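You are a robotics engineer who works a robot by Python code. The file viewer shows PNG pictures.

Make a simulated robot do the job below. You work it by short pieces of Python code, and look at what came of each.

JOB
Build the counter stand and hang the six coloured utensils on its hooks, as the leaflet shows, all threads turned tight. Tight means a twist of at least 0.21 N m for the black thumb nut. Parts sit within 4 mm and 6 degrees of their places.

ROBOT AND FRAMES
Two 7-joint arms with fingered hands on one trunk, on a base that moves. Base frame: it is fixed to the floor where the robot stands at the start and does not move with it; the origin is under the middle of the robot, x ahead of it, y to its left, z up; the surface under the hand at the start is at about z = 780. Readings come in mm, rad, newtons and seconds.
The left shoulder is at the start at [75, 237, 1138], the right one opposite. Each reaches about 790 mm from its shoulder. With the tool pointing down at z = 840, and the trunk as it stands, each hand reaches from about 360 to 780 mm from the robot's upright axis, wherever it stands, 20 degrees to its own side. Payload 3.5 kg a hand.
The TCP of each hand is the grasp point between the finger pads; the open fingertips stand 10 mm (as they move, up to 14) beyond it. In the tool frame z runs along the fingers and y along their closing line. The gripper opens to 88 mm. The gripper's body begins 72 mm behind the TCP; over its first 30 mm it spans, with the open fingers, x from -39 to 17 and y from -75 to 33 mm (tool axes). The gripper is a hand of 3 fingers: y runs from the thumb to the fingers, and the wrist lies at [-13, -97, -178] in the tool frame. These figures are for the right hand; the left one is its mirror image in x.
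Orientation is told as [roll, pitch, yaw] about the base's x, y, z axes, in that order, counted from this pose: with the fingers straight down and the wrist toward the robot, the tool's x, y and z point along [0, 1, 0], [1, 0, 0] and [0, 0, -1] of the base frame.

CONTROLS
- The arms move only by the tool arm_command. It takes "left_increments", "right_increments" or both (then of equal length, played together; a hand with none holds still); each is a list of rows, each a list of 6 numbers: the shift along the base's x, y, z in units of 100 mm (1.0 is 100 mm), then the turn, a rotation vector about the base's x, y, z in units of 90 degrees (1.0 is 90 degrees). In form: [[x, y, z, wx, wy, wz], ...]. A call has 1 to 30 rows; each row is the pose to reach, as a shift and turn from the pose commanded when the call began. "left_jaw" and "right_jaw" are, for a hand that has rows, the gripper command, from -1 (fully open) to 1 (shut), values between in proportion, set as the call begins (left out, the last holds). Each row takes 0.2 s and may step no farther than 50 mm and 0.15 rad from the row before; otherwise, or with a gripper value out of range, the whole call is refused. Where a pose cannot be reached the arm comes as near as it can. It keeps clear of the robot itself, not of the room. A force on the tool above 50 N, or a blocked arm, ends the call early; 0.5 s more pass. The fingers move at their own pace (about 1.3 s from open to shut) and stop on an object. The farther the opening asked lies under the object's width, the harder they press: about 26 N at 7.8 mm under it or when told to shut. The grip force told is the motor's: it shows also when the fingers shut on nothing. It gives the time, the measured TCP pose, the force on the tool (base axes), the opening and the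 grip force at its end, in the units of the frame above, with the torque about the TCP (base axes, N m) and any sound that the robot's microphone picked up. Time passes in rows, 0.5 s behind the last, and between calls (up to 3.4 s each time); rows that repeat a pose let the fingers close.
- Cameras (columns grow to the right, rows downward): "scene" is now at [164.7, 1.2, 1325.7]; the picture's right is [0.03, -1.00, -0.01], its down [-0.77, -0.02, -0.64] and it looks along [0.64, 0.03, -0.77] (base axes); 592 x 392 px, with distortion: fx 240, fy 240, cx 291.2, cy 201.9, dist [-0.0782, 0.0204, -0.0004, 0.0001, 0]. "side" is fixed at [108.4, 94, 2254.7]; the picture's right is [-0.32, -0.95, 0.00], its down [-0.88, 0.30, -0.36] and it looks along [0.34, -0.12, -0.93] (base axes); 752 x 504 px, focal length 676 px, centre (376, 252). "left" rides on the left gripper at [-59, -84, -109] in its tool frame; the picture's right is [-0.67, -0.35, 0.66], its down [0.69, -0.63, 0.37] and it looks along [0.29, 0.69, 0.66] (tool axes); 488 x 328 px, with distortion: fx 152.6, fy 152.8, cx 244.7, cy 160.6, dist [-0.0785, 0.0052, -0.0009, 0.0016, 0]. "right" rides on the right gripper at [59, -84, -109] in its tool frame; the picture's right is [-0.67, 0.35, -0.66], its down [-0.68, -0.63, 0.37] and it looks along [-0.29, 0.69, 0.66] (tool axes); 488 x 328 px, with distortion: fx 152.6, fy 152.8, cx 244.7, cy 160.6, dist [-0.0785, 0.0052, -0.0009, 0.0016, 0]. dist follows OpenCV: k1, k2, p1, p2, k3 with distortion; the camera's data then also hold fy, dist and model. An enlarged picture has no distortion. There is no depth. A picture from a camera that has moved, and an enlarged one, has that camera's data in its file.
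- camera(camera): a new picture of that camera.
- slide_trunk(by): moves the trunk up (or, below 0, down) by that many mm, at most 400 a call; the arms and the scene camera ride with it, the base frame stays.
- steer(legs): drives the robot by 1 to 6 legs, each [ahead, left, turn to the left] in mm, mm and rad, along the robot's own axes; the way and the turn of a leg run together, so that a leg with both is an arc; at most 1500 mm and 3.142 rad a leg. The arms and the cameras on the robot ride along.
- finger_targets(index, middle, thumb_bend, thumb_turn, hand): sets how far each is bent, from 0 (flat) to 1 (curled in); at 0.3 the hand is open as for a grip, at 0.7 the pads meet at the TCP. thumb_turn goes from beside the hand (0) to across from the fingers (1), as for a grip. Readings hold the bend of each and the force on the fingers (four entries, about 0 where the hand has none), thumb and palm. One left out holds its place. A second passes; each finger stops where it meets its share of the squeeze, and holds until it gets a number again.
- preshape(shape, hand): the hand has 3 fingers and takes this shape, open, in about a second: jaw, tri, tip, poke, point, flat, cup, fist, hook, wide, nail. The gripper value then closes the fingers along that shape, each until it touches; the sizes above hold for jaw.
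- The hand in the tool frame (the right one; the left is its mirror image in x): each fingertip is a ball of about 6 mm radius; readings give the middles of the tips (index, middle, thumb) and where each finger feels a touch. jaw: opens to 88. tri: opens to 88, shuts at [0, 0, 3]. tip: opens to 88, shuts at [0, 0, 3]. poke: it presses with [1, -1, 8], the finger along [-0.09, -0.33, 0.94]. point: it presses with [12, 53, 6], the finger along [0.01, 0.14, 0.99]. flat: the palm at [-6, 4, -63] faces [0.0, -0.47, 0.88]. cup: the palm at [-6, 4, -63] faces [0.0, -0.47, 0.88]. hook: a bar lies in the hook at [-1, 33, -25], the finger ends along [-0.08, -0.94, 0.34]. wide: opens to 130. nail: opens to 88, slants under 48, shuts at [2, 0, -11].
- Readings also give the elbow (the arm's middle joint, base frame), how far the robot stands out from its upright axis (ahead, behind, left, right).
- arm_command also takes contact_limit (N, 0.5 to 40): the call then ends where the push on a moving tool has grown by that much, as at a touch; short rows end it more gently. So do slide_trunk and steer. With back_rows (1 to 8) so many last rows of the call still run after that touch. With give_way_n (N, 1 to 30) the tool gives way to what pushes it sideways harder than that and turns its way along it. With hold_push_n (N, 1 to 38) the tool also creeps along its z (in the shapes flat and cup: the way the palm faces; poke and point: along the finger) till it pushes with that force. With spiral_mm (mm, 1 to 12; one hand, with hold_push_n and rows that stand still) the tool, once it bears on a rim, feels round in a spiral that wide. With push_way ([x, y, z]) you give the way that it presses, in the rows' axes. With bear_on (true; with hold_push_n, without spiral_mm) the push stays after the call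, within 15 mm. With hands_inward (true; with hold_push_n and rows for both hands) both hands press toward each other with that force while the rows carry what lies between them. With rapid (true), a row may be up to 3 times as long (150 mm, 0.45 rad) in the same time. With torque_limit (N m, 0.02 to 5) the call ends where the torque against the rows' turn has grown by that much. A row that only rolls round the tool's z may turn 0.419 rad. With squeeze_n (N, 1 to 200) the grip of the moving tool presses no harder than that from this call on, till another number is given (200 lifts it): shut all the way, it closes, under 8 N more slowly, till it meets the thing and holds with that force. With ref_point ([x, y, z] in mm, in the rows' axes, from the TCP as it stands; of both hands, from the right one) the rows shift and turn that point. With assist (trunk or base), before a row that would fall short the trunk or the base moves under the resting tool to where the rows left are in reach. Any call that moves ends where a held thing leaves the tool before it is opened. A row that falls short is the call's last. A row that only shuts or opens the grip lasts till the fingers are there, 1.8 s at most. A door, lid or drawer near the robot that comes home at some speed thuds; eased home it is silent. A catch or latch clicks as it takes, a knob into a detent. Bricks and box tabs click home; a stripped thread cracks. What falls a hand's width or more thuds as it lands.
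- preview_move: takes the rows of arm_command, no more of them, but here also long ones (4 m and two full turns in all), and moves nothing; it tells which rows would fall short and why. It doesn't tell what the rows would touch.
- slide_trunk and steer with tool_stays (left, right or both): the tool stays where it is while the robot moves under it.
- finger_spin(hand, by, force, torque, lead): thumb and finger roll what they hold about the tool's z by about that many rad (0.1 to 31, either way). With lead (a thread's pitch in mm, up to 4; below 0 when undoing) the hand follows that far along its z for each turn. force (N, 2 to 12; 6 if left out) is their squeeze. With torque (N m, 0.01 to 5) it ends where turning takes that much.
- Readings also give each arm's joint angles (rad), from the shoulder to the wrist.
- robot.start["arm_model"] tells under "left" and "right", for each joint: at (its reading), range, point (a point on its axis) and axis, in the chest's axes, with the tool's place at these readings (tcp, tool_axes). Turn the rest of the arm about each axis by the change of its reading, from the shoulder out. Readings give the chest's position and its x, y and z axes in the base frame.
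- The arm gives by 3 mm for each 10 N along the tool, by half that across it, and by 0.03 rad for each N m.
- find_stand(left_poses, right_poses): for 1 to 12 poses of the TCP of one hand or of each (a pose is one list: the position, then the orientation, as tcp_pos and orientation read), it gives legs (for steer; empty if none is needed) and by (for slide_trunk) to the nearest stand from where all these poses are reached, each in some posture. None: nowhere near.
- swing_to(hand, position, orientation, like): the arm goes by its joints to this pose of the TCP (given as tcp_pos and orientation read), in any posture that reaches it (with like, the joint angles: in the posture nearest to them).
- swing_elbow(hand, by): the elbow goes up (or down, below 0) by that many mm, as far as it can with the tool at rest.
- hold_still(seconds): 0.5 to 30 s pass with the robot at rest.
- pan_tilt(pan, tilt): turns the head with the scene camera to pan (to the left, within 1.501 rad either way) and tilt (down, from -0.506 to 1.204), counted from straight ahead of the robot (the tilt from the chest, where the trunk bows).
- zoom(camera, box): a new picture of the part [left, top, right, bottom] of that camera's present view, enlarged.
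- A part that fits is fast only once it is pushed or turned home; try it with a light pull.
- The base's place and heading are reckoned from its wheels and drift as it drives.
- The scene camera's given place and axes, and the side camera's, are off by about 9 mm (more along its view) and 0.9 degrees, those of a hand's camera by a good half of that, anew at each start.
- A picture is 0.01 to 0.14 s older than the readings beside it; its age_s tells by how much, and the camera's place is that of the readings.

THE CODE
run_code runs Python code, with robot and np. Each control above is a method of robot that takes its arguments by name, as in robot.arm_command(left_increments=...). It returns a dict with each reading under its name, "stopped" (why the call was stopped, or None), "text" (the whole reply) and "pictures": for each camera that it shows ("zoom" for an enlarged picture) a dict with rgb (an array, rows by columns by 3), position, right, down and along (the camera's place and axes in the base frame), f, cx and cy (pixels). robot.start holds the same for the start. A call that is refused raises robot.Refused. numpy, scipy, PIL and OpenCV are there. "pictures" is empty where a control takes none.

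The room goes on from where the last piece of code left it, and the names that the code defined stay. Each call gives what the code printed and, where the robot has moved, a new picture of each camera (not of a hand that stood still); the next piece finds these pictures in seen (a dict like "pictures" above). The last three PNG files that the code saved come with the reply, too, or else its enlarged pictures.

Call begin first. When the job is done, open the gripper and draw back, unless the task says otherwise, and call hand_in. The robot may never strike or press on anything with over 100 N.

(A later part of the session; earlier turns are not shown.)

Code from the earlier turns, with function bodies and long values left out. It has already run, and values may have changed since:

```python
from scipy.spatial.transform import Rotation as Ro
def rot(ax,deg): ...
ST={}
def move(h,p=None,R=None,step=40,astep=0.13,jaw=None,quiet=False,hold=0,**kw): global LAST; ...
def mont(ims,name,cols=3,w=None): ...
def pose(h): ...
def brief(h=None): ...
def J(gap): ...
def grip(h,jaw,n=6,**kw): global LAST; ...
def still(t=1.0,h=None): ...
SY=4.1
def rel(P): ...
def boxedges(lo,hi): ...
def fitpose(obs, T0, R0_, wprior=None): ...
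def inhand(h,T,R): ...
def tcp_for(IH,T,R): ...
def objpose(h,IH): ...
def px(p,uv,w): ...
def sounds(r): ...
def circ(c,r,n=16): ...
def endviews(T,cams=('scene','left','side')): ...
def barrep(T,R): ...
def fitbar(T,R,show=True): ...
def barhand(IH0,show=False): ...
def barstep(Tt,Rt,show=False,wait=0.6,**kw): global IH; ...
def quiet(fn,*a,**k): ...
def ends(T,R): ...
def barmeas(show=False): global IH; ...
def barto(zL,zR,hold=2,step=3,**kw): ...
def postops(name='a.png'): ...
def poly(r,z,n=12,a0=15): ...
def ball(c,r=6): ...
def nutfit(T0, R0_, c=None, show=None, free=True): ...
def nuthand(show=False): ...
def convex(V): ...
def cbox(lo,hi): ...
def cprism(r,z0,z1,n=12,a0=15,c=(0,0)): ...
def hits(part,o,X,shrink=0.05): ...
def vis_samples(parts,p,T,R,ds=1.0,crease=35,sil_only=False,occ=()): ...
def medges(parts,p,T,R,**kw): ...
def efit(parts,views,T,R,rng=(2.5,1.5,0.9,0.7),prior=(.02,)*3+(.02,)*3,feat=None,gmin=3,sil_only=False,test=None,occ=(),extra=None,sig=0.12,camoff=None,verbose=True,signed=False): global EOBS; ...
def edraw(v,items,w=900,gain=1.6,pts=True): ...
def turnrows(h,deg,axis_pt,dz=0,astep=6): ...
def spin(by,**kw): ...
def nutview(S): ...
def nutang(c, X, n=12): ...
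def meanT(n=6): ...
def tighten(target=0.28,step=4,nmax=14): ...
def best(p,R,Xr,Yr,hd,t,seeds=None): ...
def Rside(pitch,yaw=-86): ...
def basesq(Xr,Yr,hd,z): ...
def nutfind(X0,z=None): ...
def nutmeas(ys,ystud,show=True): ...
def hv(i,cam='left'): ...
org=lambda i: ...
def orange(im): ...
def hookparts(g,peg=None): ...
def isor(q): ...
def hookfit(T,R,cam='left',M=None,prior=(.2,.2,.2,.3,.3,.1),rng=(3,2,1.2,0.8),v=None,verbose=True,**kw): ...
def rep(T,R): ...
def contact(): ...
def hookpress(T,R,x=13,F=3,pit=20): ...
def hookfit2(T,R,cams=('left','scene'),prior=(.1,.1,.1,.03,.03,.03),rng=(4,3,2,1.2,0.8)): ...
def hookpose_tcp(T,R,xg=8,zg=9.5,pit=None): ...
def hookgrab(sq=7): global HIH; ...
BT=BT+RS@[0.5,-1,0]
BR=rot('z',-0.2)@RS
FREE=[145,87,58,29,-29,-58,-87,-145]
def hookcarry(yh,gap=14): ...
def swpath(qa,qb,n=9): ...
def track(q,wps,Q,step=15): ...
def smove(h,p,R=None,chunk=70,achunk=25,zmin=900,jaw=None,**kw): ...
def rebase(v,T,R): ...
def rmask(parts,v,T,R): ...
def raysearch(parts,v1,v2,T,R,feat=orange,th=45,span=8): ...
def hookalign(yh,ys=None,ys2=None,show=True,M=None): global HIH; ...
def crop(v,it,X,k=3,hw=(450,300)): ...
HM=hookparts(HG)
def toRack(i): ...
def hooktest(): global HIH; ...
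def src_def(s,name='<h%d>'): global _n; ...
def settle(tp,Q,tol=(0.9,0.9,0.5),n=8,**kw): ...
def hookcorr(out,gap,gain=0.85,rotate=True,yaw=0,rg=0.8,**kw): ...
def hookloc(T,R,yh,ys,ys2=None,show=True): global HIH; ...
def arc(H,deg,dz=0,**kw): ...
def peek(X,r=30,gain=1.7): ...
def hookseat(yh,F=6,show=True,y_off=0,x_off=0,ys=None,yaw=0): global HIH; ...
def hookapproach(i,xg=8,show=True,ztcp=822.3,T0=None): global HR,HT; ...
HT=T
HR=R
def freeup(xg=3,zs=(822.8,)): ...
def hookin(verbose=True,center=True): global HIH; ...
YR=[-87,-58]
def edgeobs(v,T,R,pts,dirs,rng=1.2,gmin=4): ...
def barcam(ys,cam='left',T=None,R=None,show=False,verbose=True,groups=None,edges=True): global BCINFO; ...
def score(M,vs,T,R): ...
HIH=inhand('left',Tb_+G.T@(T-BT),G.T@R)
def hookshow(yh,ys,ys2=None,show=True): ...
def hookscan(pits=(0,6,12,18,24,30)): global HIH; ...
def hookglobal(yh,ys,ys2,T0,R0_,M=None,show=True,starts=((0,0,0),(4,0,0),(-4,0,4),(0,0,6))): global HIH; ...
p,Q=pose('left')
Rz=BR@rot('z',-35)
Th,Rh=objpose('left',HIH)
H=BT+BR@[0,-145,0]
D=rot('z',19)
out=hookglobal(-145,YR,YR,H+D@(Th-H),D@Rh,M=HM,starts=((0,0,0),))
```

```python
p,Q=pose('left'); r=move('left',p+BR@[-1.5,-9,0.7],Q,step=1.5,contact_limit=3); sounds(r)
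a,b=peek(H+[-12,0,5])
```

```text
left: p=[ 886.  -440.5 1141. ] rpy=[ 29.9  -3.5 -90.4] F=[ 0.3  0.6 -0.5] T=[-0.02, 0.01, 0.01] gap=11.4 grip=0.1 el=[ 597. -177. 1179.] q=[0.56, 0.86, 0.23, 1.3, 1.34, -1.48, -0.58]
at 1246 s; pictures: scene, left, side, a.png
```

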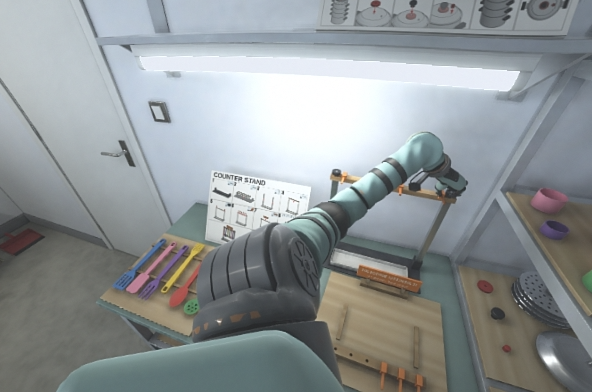

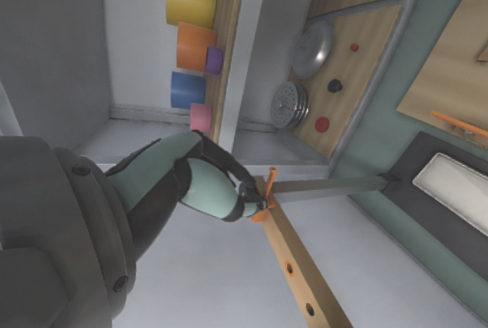

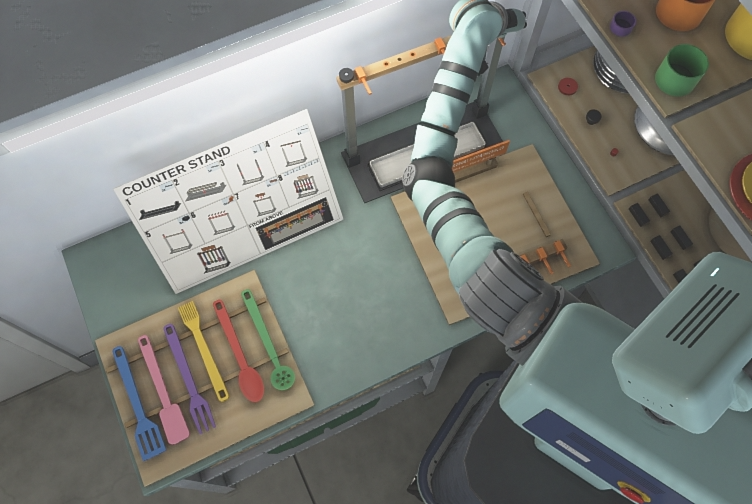

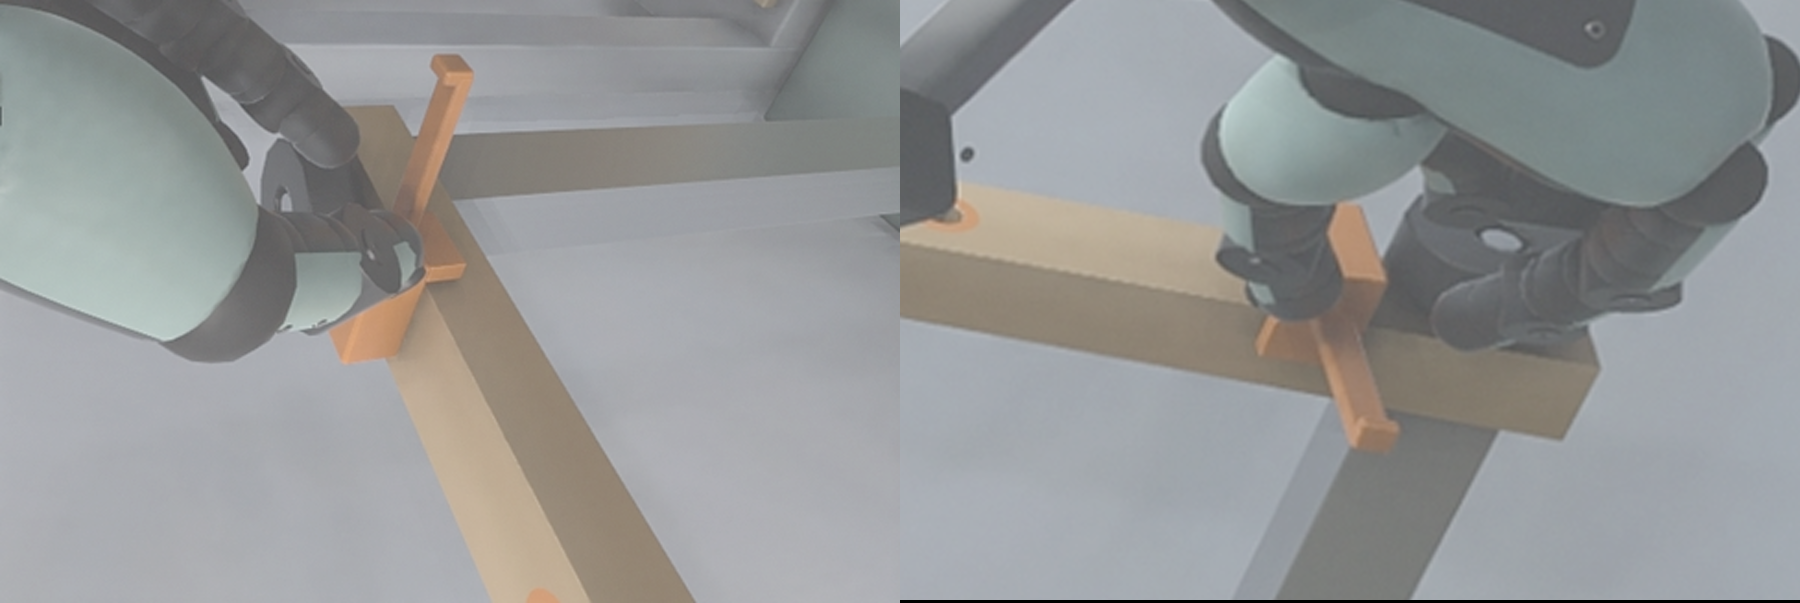

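```python
p,Q=pose('left'); move('left',p+[0,0,16],Q,step=4,jaw=J(24),quiet=True)
Q=rot('z',SY-8)@Rside(22,-90); move('left',H+BR@[-6,4,36],Q,step=8)
FREE.remove(-145)
out=hookloc(BT+BR@[-12.2,-145,0],BR,-145,YR,show=False)
out=hookseat(-145,y_off=4,x_off=-1,ys=YR,yaw=-8)
```

```text
left: p=[ 907.3 -430.4 1157. ] rpy=[ 22.2   0.2 -93.9] F=[ 0.6 -1.   0.4] T=[-0.01, -0.01, 0.0] gap=21.1 grip=0.0 el=[ 619. -204. 1229.] q=[0.77, 0.93, 0.18, 0.98, 1.51, -1.66, -0.66]
 efit n [142, 157] med 0.09 inl 0.85 sd [0.1 0.1 0.1 0.4 0.1 0.1] dil [-0.  -0.1]
peg tip - hole [ -0.8  -0.6 -11.4] (hand cam alone [-2.1  1.  -9.7] 2.0 ) hook rot [ 0.5 -0.6  3.3] bar [2.  0.4 0.7] [ 4.7 -0.9 -1.5] F [0.6, -1.0, 0.4] grip 0.0
 tips in hook frame [[3.5, -12.5, 29.9], [10.7, 21.4, 30.6]] touch [[4.3, -4.4, 30.3], [7.4, 9.0, 31.5]] F [0.6, -1.0, 0.4] grip 0.0
left: p=[ 908.5 -427.  1154.3] rpy=[ 20.1   0.1 -93.9] F=[-0.5 -0.8 -0.4] T=[0.01, 0.01, 0.02] gap=2.6 grip=0.2 el=[ 622. -209. 1236.] q=[0.8, 0.93, 0.18, 0.92, 1.52, -1.68, -0.68]
   tips [[-1.2, 6.8, 3.0], [6.6, -2.9, -39.8], [0.3, -8.5, 2.9]] ff [0.1, 0.0, 0.1, 0.0, 0.0, 0.1] []
pressed: cap over bar 18.3 [-1.0, 0.1, 1.7] True [1.4, 0.0, 0.1, 0.0, 0.0, 0.0]
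 efit n [155, 161] med 0.08 inl 0.84 sd [0.1 0.1 0.1 0.4 0.1 0.1] dil [-0.  -0.1]
peg tip - hole [ -0.5  -0.4 -11.4] (hand cam alone [-1.6  1.4 -9.6] 2.0 ) hook rot [ 0.6 -0.6  3.4] bar [ 0.3  2.4 -0.9] [ 4.8 -0.9 -1.5] F [-0.2, -0.4, 0.1] grip 0.1
at 1256 s; pictures: scene, left, side, a.png
```

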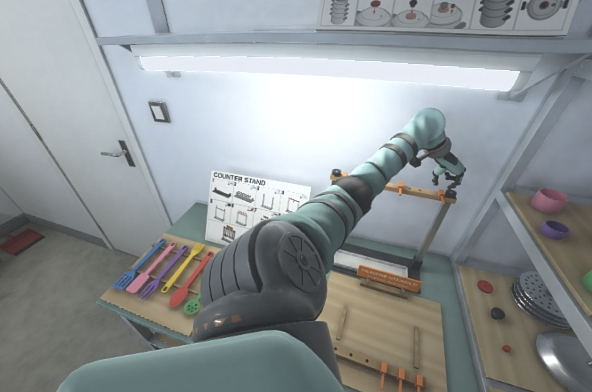

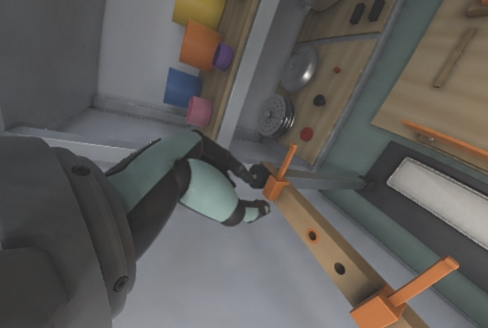

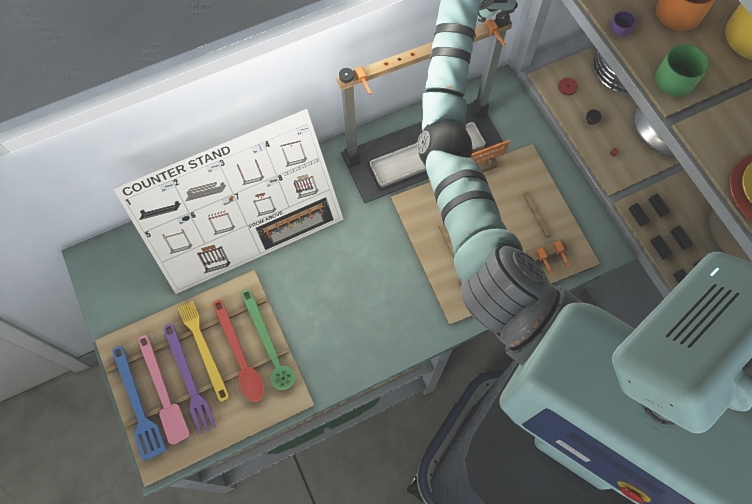

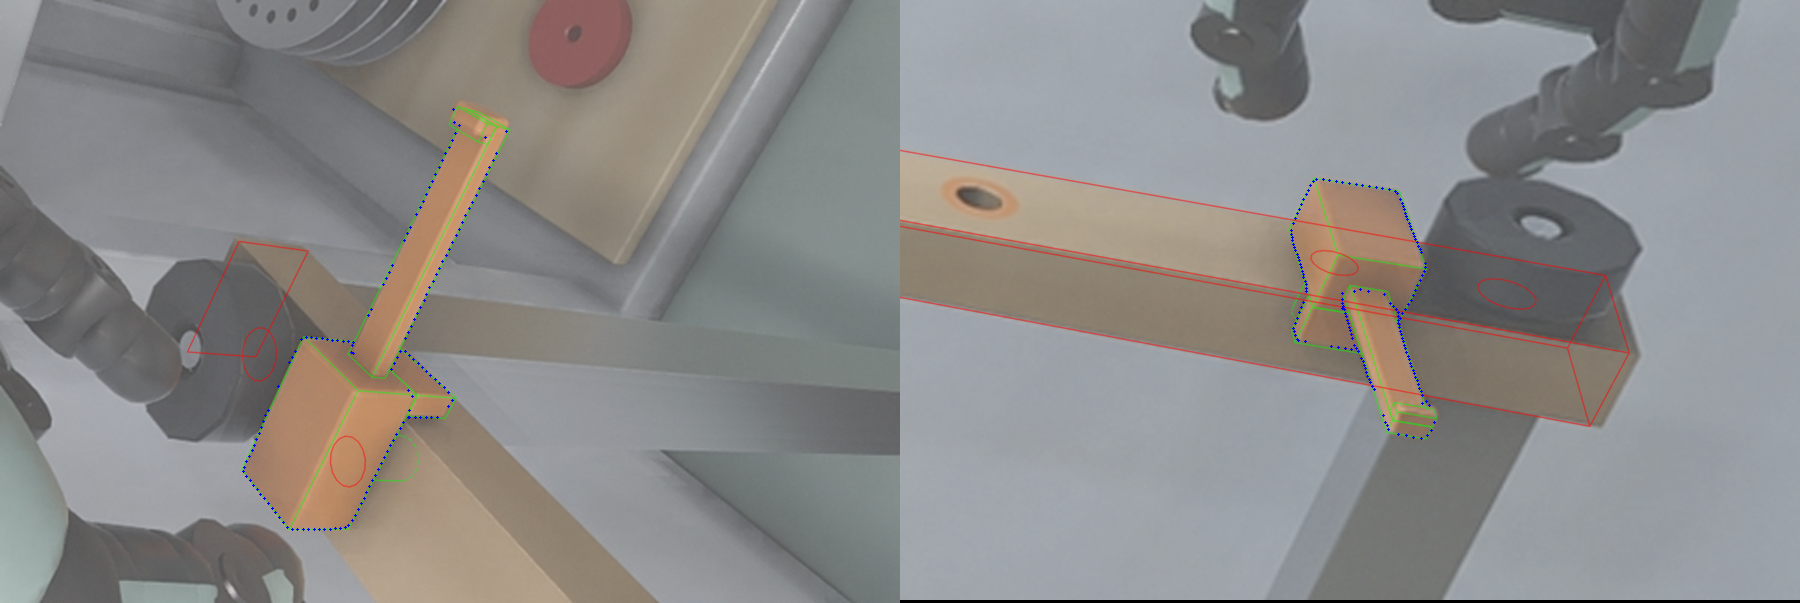

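```python
print(toRack(3)); brief('left')
hookapproach(3,xg=6,ztcp=822.6); print(ST['left_finger forces'])
```

```text
True
left: p=[ 569.2 -410.3  930.9] rpy=[ 22.   -2.2 -87.3] F=[-0.7  0.4  0.8] T=[0.02, 0.0, -0.02] gap=22.9 grip=0.0 el=[ 384.  -54. 1046.] q=[-0.25, 0.4, -0.07, 2.17, 0.69, -1.26, -0.13]
left: p=[ 504.3 -397.6  842.3] rpy=[ 22.2  -2.6 -87.3] F=[0.3 0.7 0.4] T=[-0.04, 0.01, 0.0] gap=22.9 grip=0.0 el=[ 322.  -41. 1044.] q=[-0.41, 0.28, -0.23, 2.01, 0.36, -0.9, -0.25]
 efit n [149] med 0.06 inl 0.97 sd [0.2 0.2 0.3 0.6 0.4 0.3] dil [0.]
[ 500.3 -395.5  807.4] [ 0.3 -2.2  5.5]
contact in hook frame [ 9.4  1.5 14.8] [ 8.4  0.4 15.6] tcp z 826.7
contact in hook frame [ 6.2 -0.1 12.6] [ 5.6  0.3 12.4] tcp z 823.3
left: p=[ 503.4 -395.6  823.3] rpy=[ 22.2  -2.5 -84.3] F=[-0.9 -0.4 -0.3] T=[0.03, -0.01, 0.01] gap=22.9 grip=0.0 el=[ 307.  -46. 1043.] q=[-0.42, 0.23, -0.22, 1.95, 0.28, -0.83, -0.24]
mean origin [ 499.  -396.4  808.1]
[0.0, 0.1, 0.1, 0.0, 0.1, 0.0]
at 1268 s; pictures: scene, left, side, a.png
```

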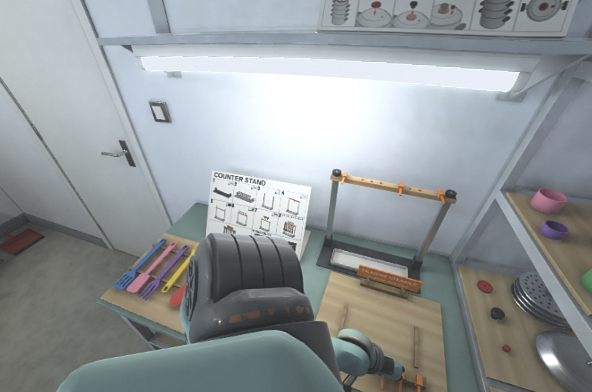

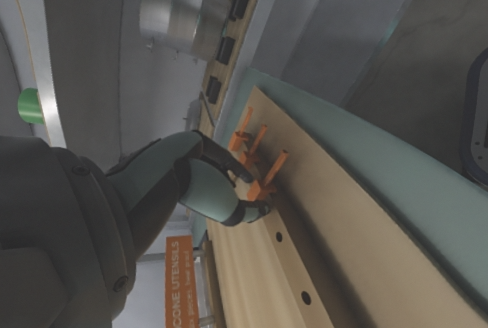

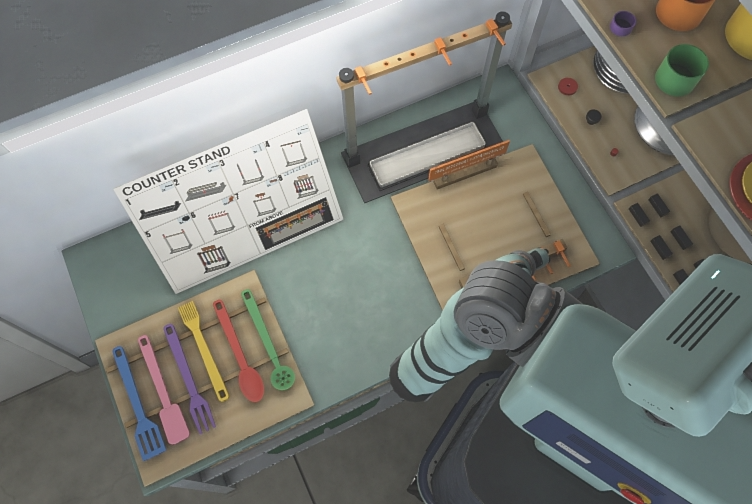

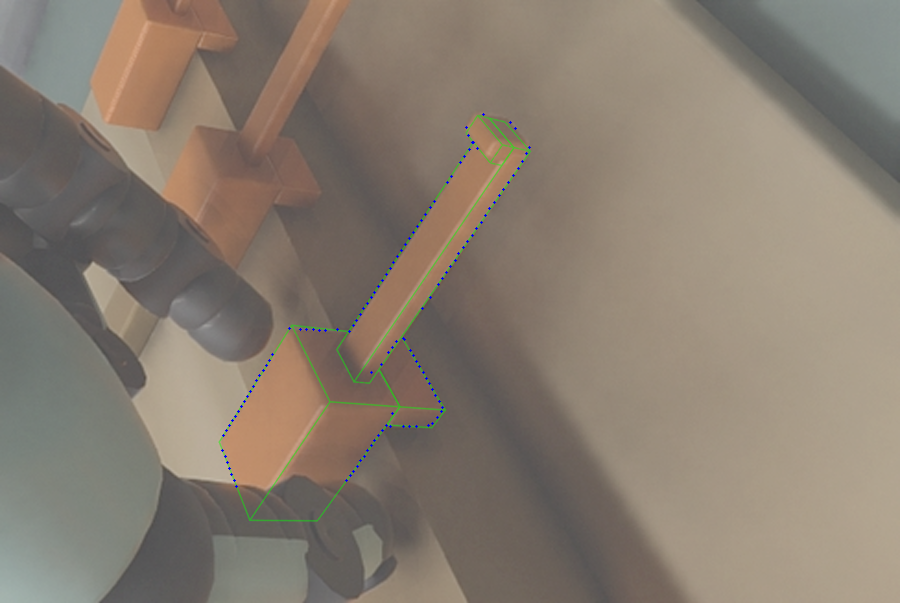

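```python
def lowfree(xg,zt=822.0,n=10):
    global HT,HR
    p,Q=pose('left'); Rz=rot('z',np.degrees(np.arctan2(HR[1,0],HR[0,0]))); Ts=[HT]
    for k in range(n):
        tp,_=hookpose_tcp(np.mean(Ts,0),Rz,xg,9.3); tp[2]=zt
        move('left',tp,Q,step=2,quiet=True,hold=1); p,_=pose('left'); ff=ST['left_finger forces']
        T,R,v=hookfit(np.mean(Ts,0),HR,prior=(.2,.2,.5,1,.3,.2),verbose=False); Ts.append(T); c=Rz.T@(contact()-T); cm=Rz.T@(contact()-np.mean(Ts,0)); c=(c+cm)/2
        print(p,max(ff),c)
        if max(ff)>0.35: zt=max(zt,p[2]+0.5)
        elif p[2]<zt+0.6 and abs(c[0]-xg)<1.8 and abs(c[1])<1.3: HT=T; HR=R; return True
    return False
def hookgrab(sq=7):
    global HIH
    grip('left',1,n=8,squeeze_n=sq)
    HIH=inhand('left',HT,HR); T,R,v=hookin(); print(T,np.degrees(Ro.from_matrix(R).as_rotvec())); rep(T,R); im1=edraw(v,[(HM,T,R,(0,255,0))])
    p,Q=pose('left'); move('left',p+[0,0,6],Q,step=2,hold=2)
    T,R,v=hookin(); print(T,np.degrees(Ro.from_matrix(R).as_rotvec())); rep(T,R)
    mont([im1,edraw(v,[(HM,T,R,(0,255,0))])],'a.png',2)
if lowfree(6): hookgrab()
```

```text
[ 502.6 -394.7  825. ] 0.1 [ 3.9  1.2 14.3]
[ 504.5 -396.6  822.4] 3.7 [ 6.5 -0.9 11.5]
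[ 505.5 -396.7  823.1] 1.6 [ 7.5 -1.  12.4]
[ 502.6 -394.7  822.9] 2.0 [ 4.7  0.8 11.8]
[ 505.  -395.1  822.5] 1.3 [ 7.2  0.9 10.6]
[ 504.4 -396.1  823.2] 0.3 [ 6.5 -0.5 11.8]
left: p=[ 504.6 -396.   822.9] rpy=[ 21.9  -2.2 -84.4] F=[ 0.9 -0.6  0.7] T=[-0.01, 0.02, 0.0] gap=8.9 grip=7.0 el=[ 311.  -51. 1044.] q=[-0.41, 0.23, -0.22, 1.94, 0.28, -0.84, -0.24]
   tips [[-1.0, 11.4, 3.3], [6.7, -2.5, -49.0], [-0.6, -11.5, 2.8]] ff [6.2, 0.0, 0.0, 0.0, 6.4, 0.0] [('left_touch', [[-1.5, 7.2, 2.2], None, [-0.3, -6.5, 2.6]])]
 efit n [114] med 0.06 inl 0.95 sd [0.6 0.5 0.6 0.8 0.5 0.5] dil [-0.2]
[ 496.3 -395.1  811.3] [ 0.1 -3.   2.7]
 tips in hook frame [[9.6, -12.8, 8.2], [8.6, 10.1, 7.9]] touch [[8.6, -8.6, 8.9], [9.1, 5.2, 8.4]] F [0.9, -0.6, 0.7] grip 7.0
left: p=[ 504.2 -397.5  829.9] rpy=[ 21.9  -2.2 -84.4] F=[ 0.4 -0.2  0.6] T=[0.03, -0.03, 0.01] gap=9.0 grip=6.8 el=[ 309.  -49. 1040.] q=[-0.42, 0.23, -0.22, 1.97, 0.29, -0.86, -0.23]
 efit n [111] med 0.07 inl 0.96 sd [0.7 0.6 0.6 0.9 0.7 0.7] dil [-0.1]
[ 495.5 -397.   815.8] [-0.5 -7.4  5. ]
 tips in hook frame [[10.4, -13.0, 9.7], [10.3, 9.1, 9.6]] touch [[10.4, -7.9, 10.5], [9.9, 4.6, 9.6]] F [0.4, -0.2, 0.6] grip 6.8
at 1276 s; pictures: scene, left, side, a.png
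```

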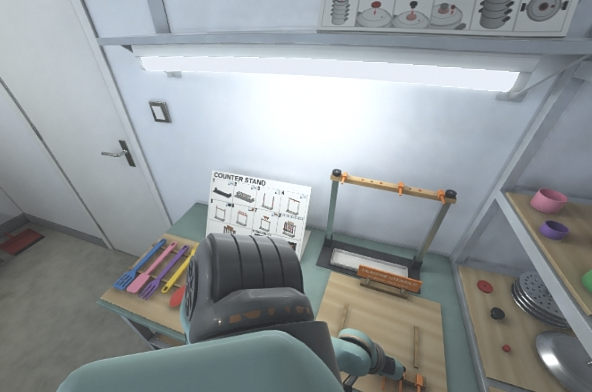

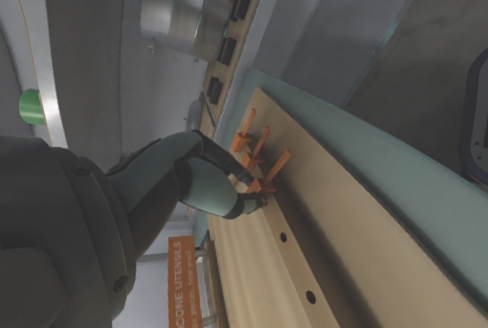

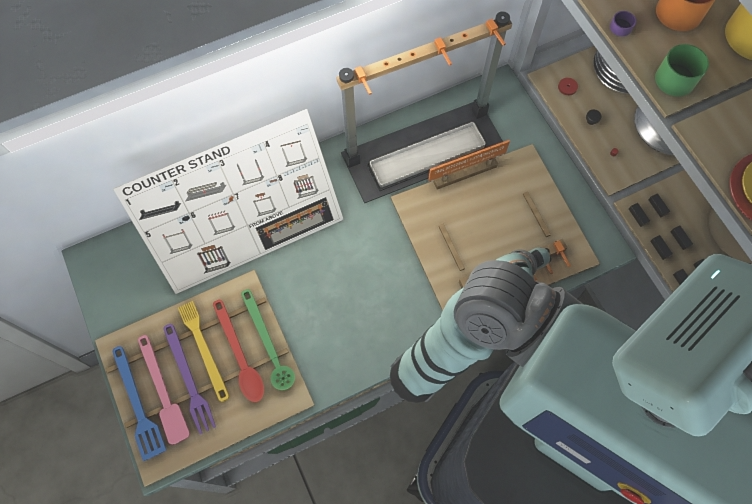

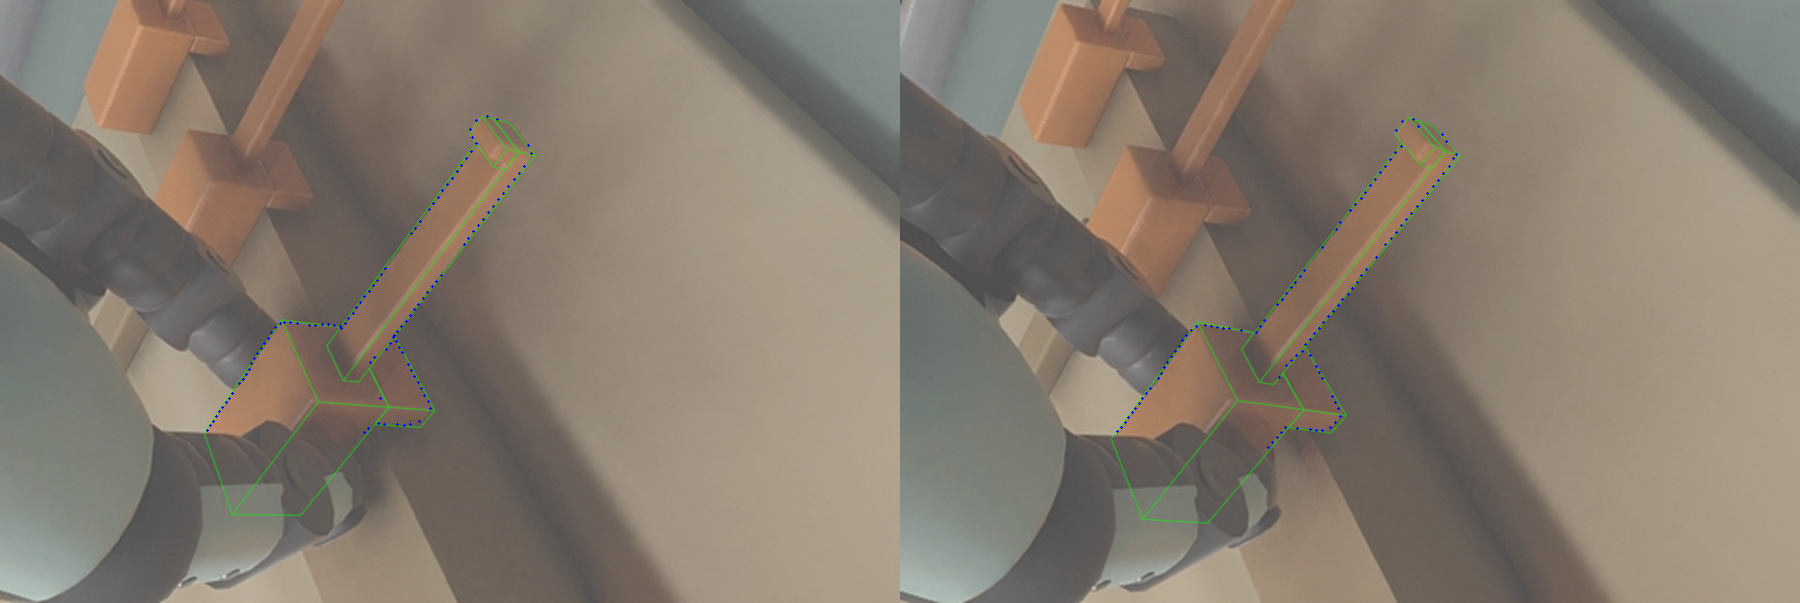

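```python
print(hookcarry(-87,gap=15)); brief('left')
out=hookglobal(-87,[-87,-58],[-87,-58],*objpose('left',HIH),starts=((0,0,0),(3,0,-3)))
```

```text
efit n [102] med 0.07 inl 0.97 sd [0.7 0.6 0.6 0.7 0.6 0.6] dil [-0.1]
 tips in hook frame [[7.8, -12.8, 9.3], [8.0, 9.3, 9.6]] touch [[8.2, -8.0, 9.5], [7.8, 5.3, 8.8]] F [-0.1, 0.6, 0.2] grip 6.6
 efit n [104] med 0.05 inl 0.94 sd [0.5 0.5 0.6 0.8 0.6 0.6] dil [-0.1]
 tips in hook frame [[7.0, -12.1, 9.6], [7.9, 10.0, 9.6]] touch [[7.6, -8.6, 9.8], [7.6, 5.8, 9.9]] F [-0.3, -0.4, -0.2] grip 7.2
left: p=[ 903.1 -376.7 1163.5] rpy=[ 17.8  -1.3 -88. ] F=[-0.1  0.6 -0.1] T=[-0.03, 0.01, -0.02] gap=8.9 grip=6.9 el=[ 618. -166. 1219.] q=[0.65, 0.98, 0.29, 1.08, 1.59, -1.75, -0.51]
True
left: p=[ 903.1 -376.7 1163.5] rpy=[ 17.8  -1.3 -88. ] F=[-0.1  0.6 -0.1] T=[-0.03, 0.01, -0.02] gap=8.9 grip=6.9 el=[ 618. -166. 1219.] q=[0.65, 0.98, 0.29, 1.08, 1.59, -1.75, -0.51]
 efit n [119, 114] med 0.10 inl 0.79 sd [0.1 0.  0.1 0.4 0.1 0.1] dil [-0.1 -0.1]
peg tip [-3.8 -2.1 15.8] ypr [-2.2  1.7  0.4]
 tips in hook frame [[9.3, -11.0, 11.1], [9.4, 11.1, 11.0]] touch [[9.1, -7.6, 11.6], [8.9, 6.1, 10.5]] F [-0.1, 0.6, -0.1] grip 6.9
[6.4, 0.0, 0.1, 0.1, 6.6, 0.0] [[-1.0, 11.4, 3.3], [6.7, -2.5, -49.0], [-0.7, -10.7, 2.9]]
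at 1289 s; pictures: scene, left, side, a.png
```

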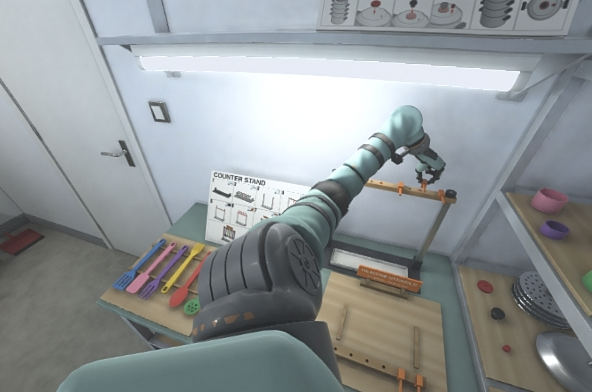

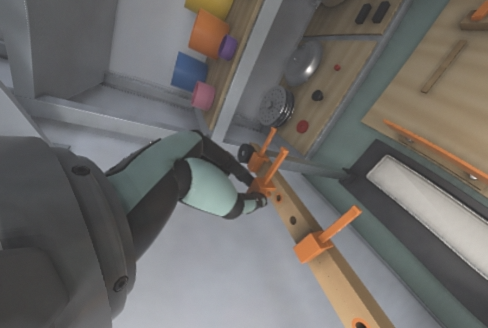

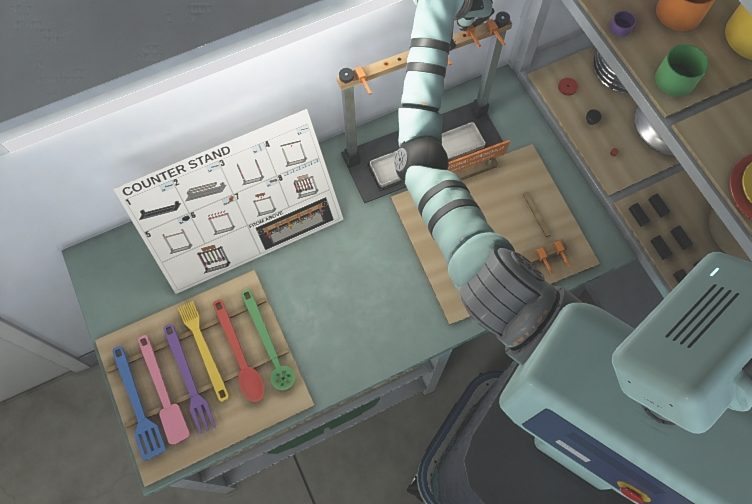

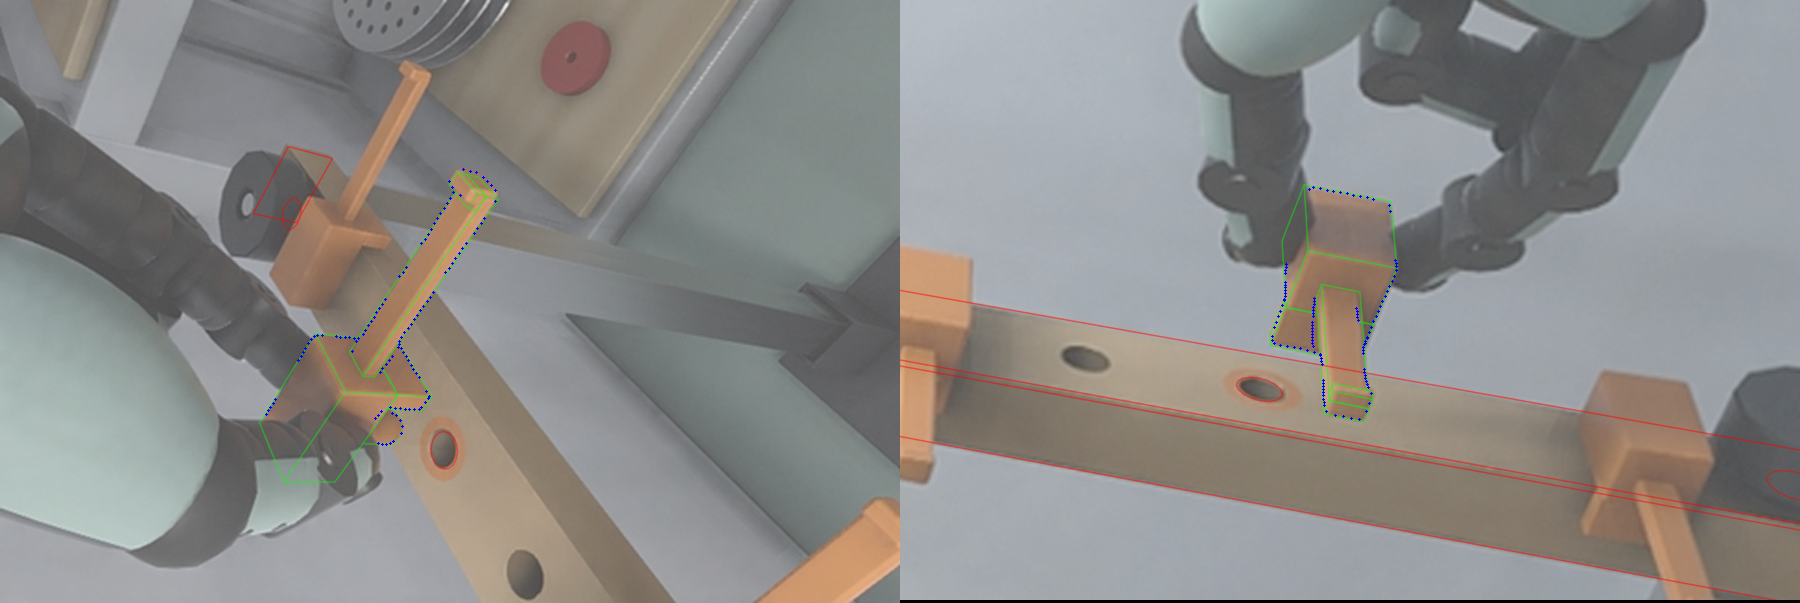

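```python
G1=lambda yh,ys,ys2=None,M=None,show=True: hookglobal(yh,ys,ys2 or ys,*objpose('left',HIH),M=M,show=show,starts=((0,0,0),))
hookcorr(out,8,gain=1,rg=0.9); out=G1(-87,[-87,-58],[-58],show=False)
hookcorr(out,2.5); out=G1(-87,[-58]); brief('left')
```

```text
efit n [101, 115] med 0.10 inl 0.72 sd [0.1 0.  0.1 0.4 0.1 0.1] dil [-0.1 -0.1]
peg tip [-0.3  1.1  9.9] ypr [-0.6  0.4 -0.1]
 tips in hook frame [[8.3, -13.2, 8.8], [8.3, 8.9, 8.8]] touch [[7.8, -10.7, 9.3], [7.7, 4.2, 7.9]] F [-0.6, -0.4, -0.5] grip 7.3
[6.5, 0.0, 0.0, 0.0, 6.5, 0.0] [[-1.0, 11.4, 3.3], [6.7, -2.5, -49.0], [-0.7, -10.7, 2.9]]
 efit n [103, 123] med 0.13 inl 0.69 sd [0.1 0.1 0.1 0.4 0.2 0.1] dil [-0.1  0. ]
peg tip [-2.4 -0.9  3.5] ypr [-0.3  1.4 -0.9]
 tips in hook frame [[9.2, -11.8, 8.0], [9.2, 10.3, 8.2]] touch [[8.9, -8.1, 9.2], [8.8, 5.4, 8.1]] F [0.2, 0.6, -0.7] grip 7.3
[6.5, 0.0, 0.1, 0.0, 6.4, 0.0] [[-1.0, 11.4, 3.3], [6.7, -2.5, -49.0], [-0.7, -10.7, 2.9]]
left: p=[ 905.8 -376.  1147.6] rpy=[ 19.2  -1.6 -85.7] F=[ 0.2  0.6 -0.7] T=[-0.01, -0.01, 0.01] gap=8.9 grip=7.3 el=[ 614. -162. 1210.] q=[0.61, 0.96, 0.3, 1.12, 1.53, -1.68, -0.51]
at 1291 s; pictures: scene, left, side, a.png
```

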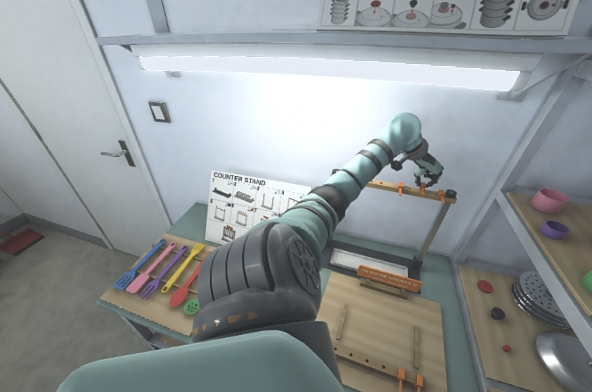

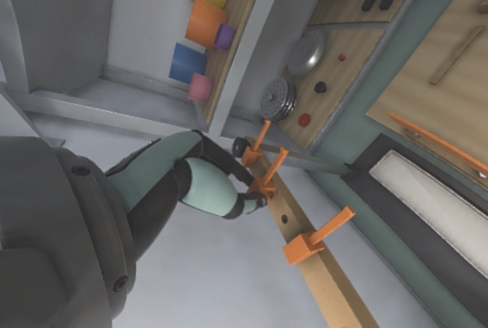

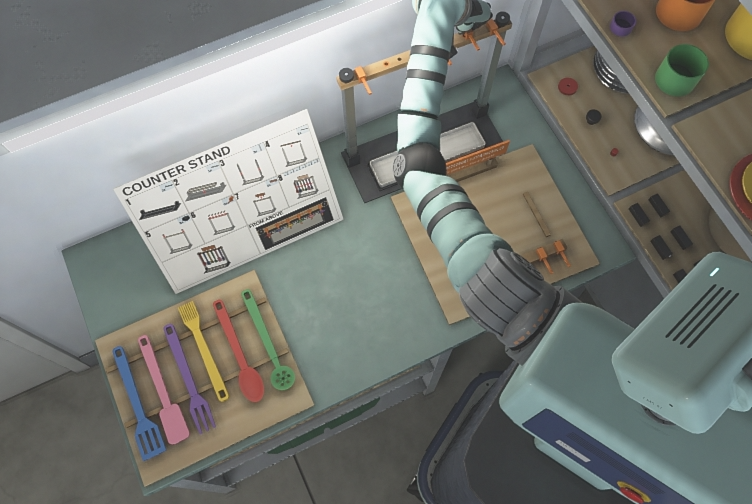

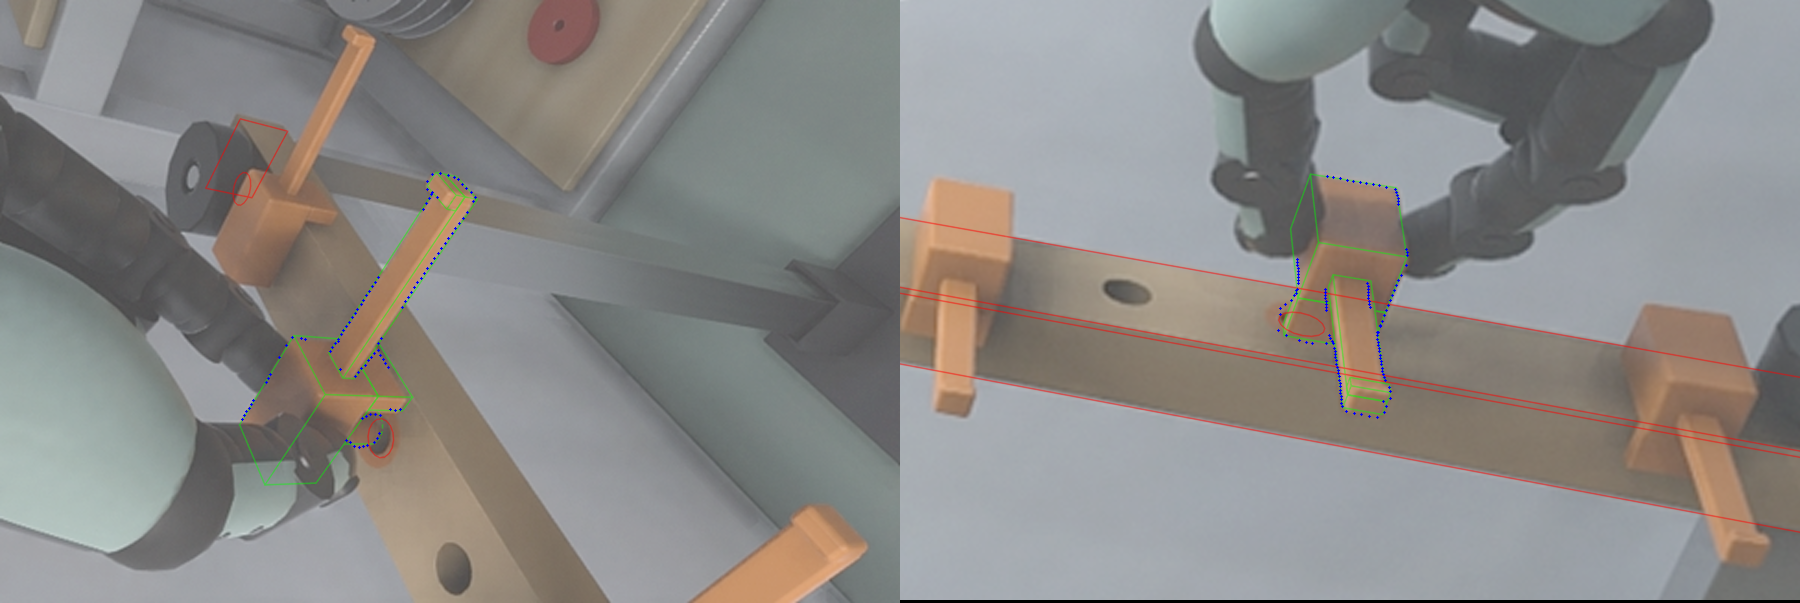

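```python
def hookenter(yh,ys,ys2=None,out=None,n=4):
    for k in range(n):
        if np.hypot(*out[0][:2])<1.0 and out[0][2]<4: break
        hookcorr(out,2.5,gain=0.85); out=G1(yh,ys,ys2)
    else:
        if np.hypot(*out[0][:2])>1.3: return out
    r=hookcorr(out,-3.5,gain=0.6,rotate=False,step=1.2,contact_limit=2.5); brief('left'); still(0.5,'left')
    return G1(yh,ys,ys2,M=HM)
out=hookenter(-87,[-58],out=out)
```

```text
efit n [109, 127] med 0.11 inl 0.69 sd [0.1 0.1 0.1 0.5 0.1 0.1] dil [-0. -0.]
peg tip [-0.9  1.6  1.4] ypr [ 0.4 -0.   5. ]
 tips in hook frame [[8.5, -12.2, 8.7], [8.7, 9.9, 6.9]] touch [[8.6, -8.9, 8.3], [8.9, 4.8, 7.4]] F [0.0, 0.3, 0.2] grip 6.8
[6.6, 0.0, 0.0, 0.0, 6.6, 0.1] [[-1.0, 11.4, 3.3], [6.7, -2.5, -49.0], [-0.7, -10.7, 2.9]]
 efit n [108, 126] med 0.16 inl 0.71 sd [0.1 0.1 0.1 0.4 0.2 0.1] dil [-0.1  0. ]
peg tip [3.1 0.2 2.4] ypr [-0.1 -0.8 -3.3]
 tips in hook frame [[7.7, -13.0, 11.5], [7.7, 9.1, 11.4]] touch [[8.0, -9.5, 12.2], [7.5, 5.3, 11.6]] F [0.8, 0.2, 0.2] grip 7.0
[6.5, 0.1, 0.1, 0.0, 6.5, 0.0] [[-1.0, 11.4, 3.3], [6.7, -2.5, -49.0], [-0.7, -10.7, 2.9]]
 efit n [111, 134] med 0.13 inl 0.72 sd [0.1 0.1 0.1 0.4 0.1 0.1] dil [-0.1  0. ]
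peg tip [ 0.9 -1.4  2.3] ypr [-0.  -0.  -1.4]
 tips in hook frame [[8.7, -12.8, 10.4], [8.8, 9.3, 10.5]] touch [[8.7, -9.8, 10.1], [8.1, 4.3, 10.7]] F [1.4, 0.2, 0.6] grip 6.4
[6.5, 0.0, 0.1, 0.0, 6.4, 0.0] [[-1.0, 11.4, 3.3], [6.7, -2.5, -49.0], [-0.7, -10.7, 2.9]]
 efit n [128, 104] med 0.15 inl 0.69 sd [0.1 0.1 0.1 0.6 0.2 0.1] dil [-0.1  0. ]
peg tip [-0.8  0.1  3.5] ypr [-0.2 -0.   0.2]
 tips in hook frame [[8.6, -12.3, 9.6], [8.5, 9.8, 9.6]] touch [[8.2, -9.0, 9.5], [8.5, 5.4, 9.5]] F [0.2, 0.3, -0.9] grip 7.6
[6.5, 0.0, 0.1, 0.0, 6.5, 0.1] [[-1.0, 11.4, 3.3], [6.7, -2.5, -49.0], [-0.7, -10.7, 2.9]]
left: p=[ 906.1 -377.2 1142. ] rpy=[ 19.8  -1.  -85.6] F=[-0.5  0.5  1. ] T=[0.0, 0.02, -0.02] gap=8.9 grip=7.6 el=[ 614. -161. 1208.] q=[0.59, 0.96, 0.29, 1.12, 1.51, -1.66, -0.53]
left meanF [-0.21, 1.02, 0.24] F [-0.5, 0.8, 0.0] T [0.02, 0.01, 0.02] ff [6.1, 0.0, 0.0, 0.1, 7.1, 0.1] touch [[-1.5, 7.2, 3.8], None, [-0.3, -7.6, 3.5]]
 efit n [112, 122] med 0.15 inl 0.65 sd [0.1 0.1 0.1 0.6 0.2 0.1] dil [-0.1  0.1]
peg tip [-1.7 -0.1 -3.1] ypr [0.5 0.8 1. ]
 tips in hook frame [[8.6, -13.6, 8.1], [8.8, 8.5, 7.8]] touch [[8.3, -9.4, 7.3], [9.4, 5.4, 7.5]] F [-0.5, 0.8, 0.0] grip 6.8
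[6.1, 0.0, 0.0, 0.1, 7.1, 0.1] [[-1.0, 11.4, 3.3], [6.7, -2.5, -49.0], [-0.7, -10.7, 2.9]]
at 1296 s; pictures: scene, left, side, a.png
```

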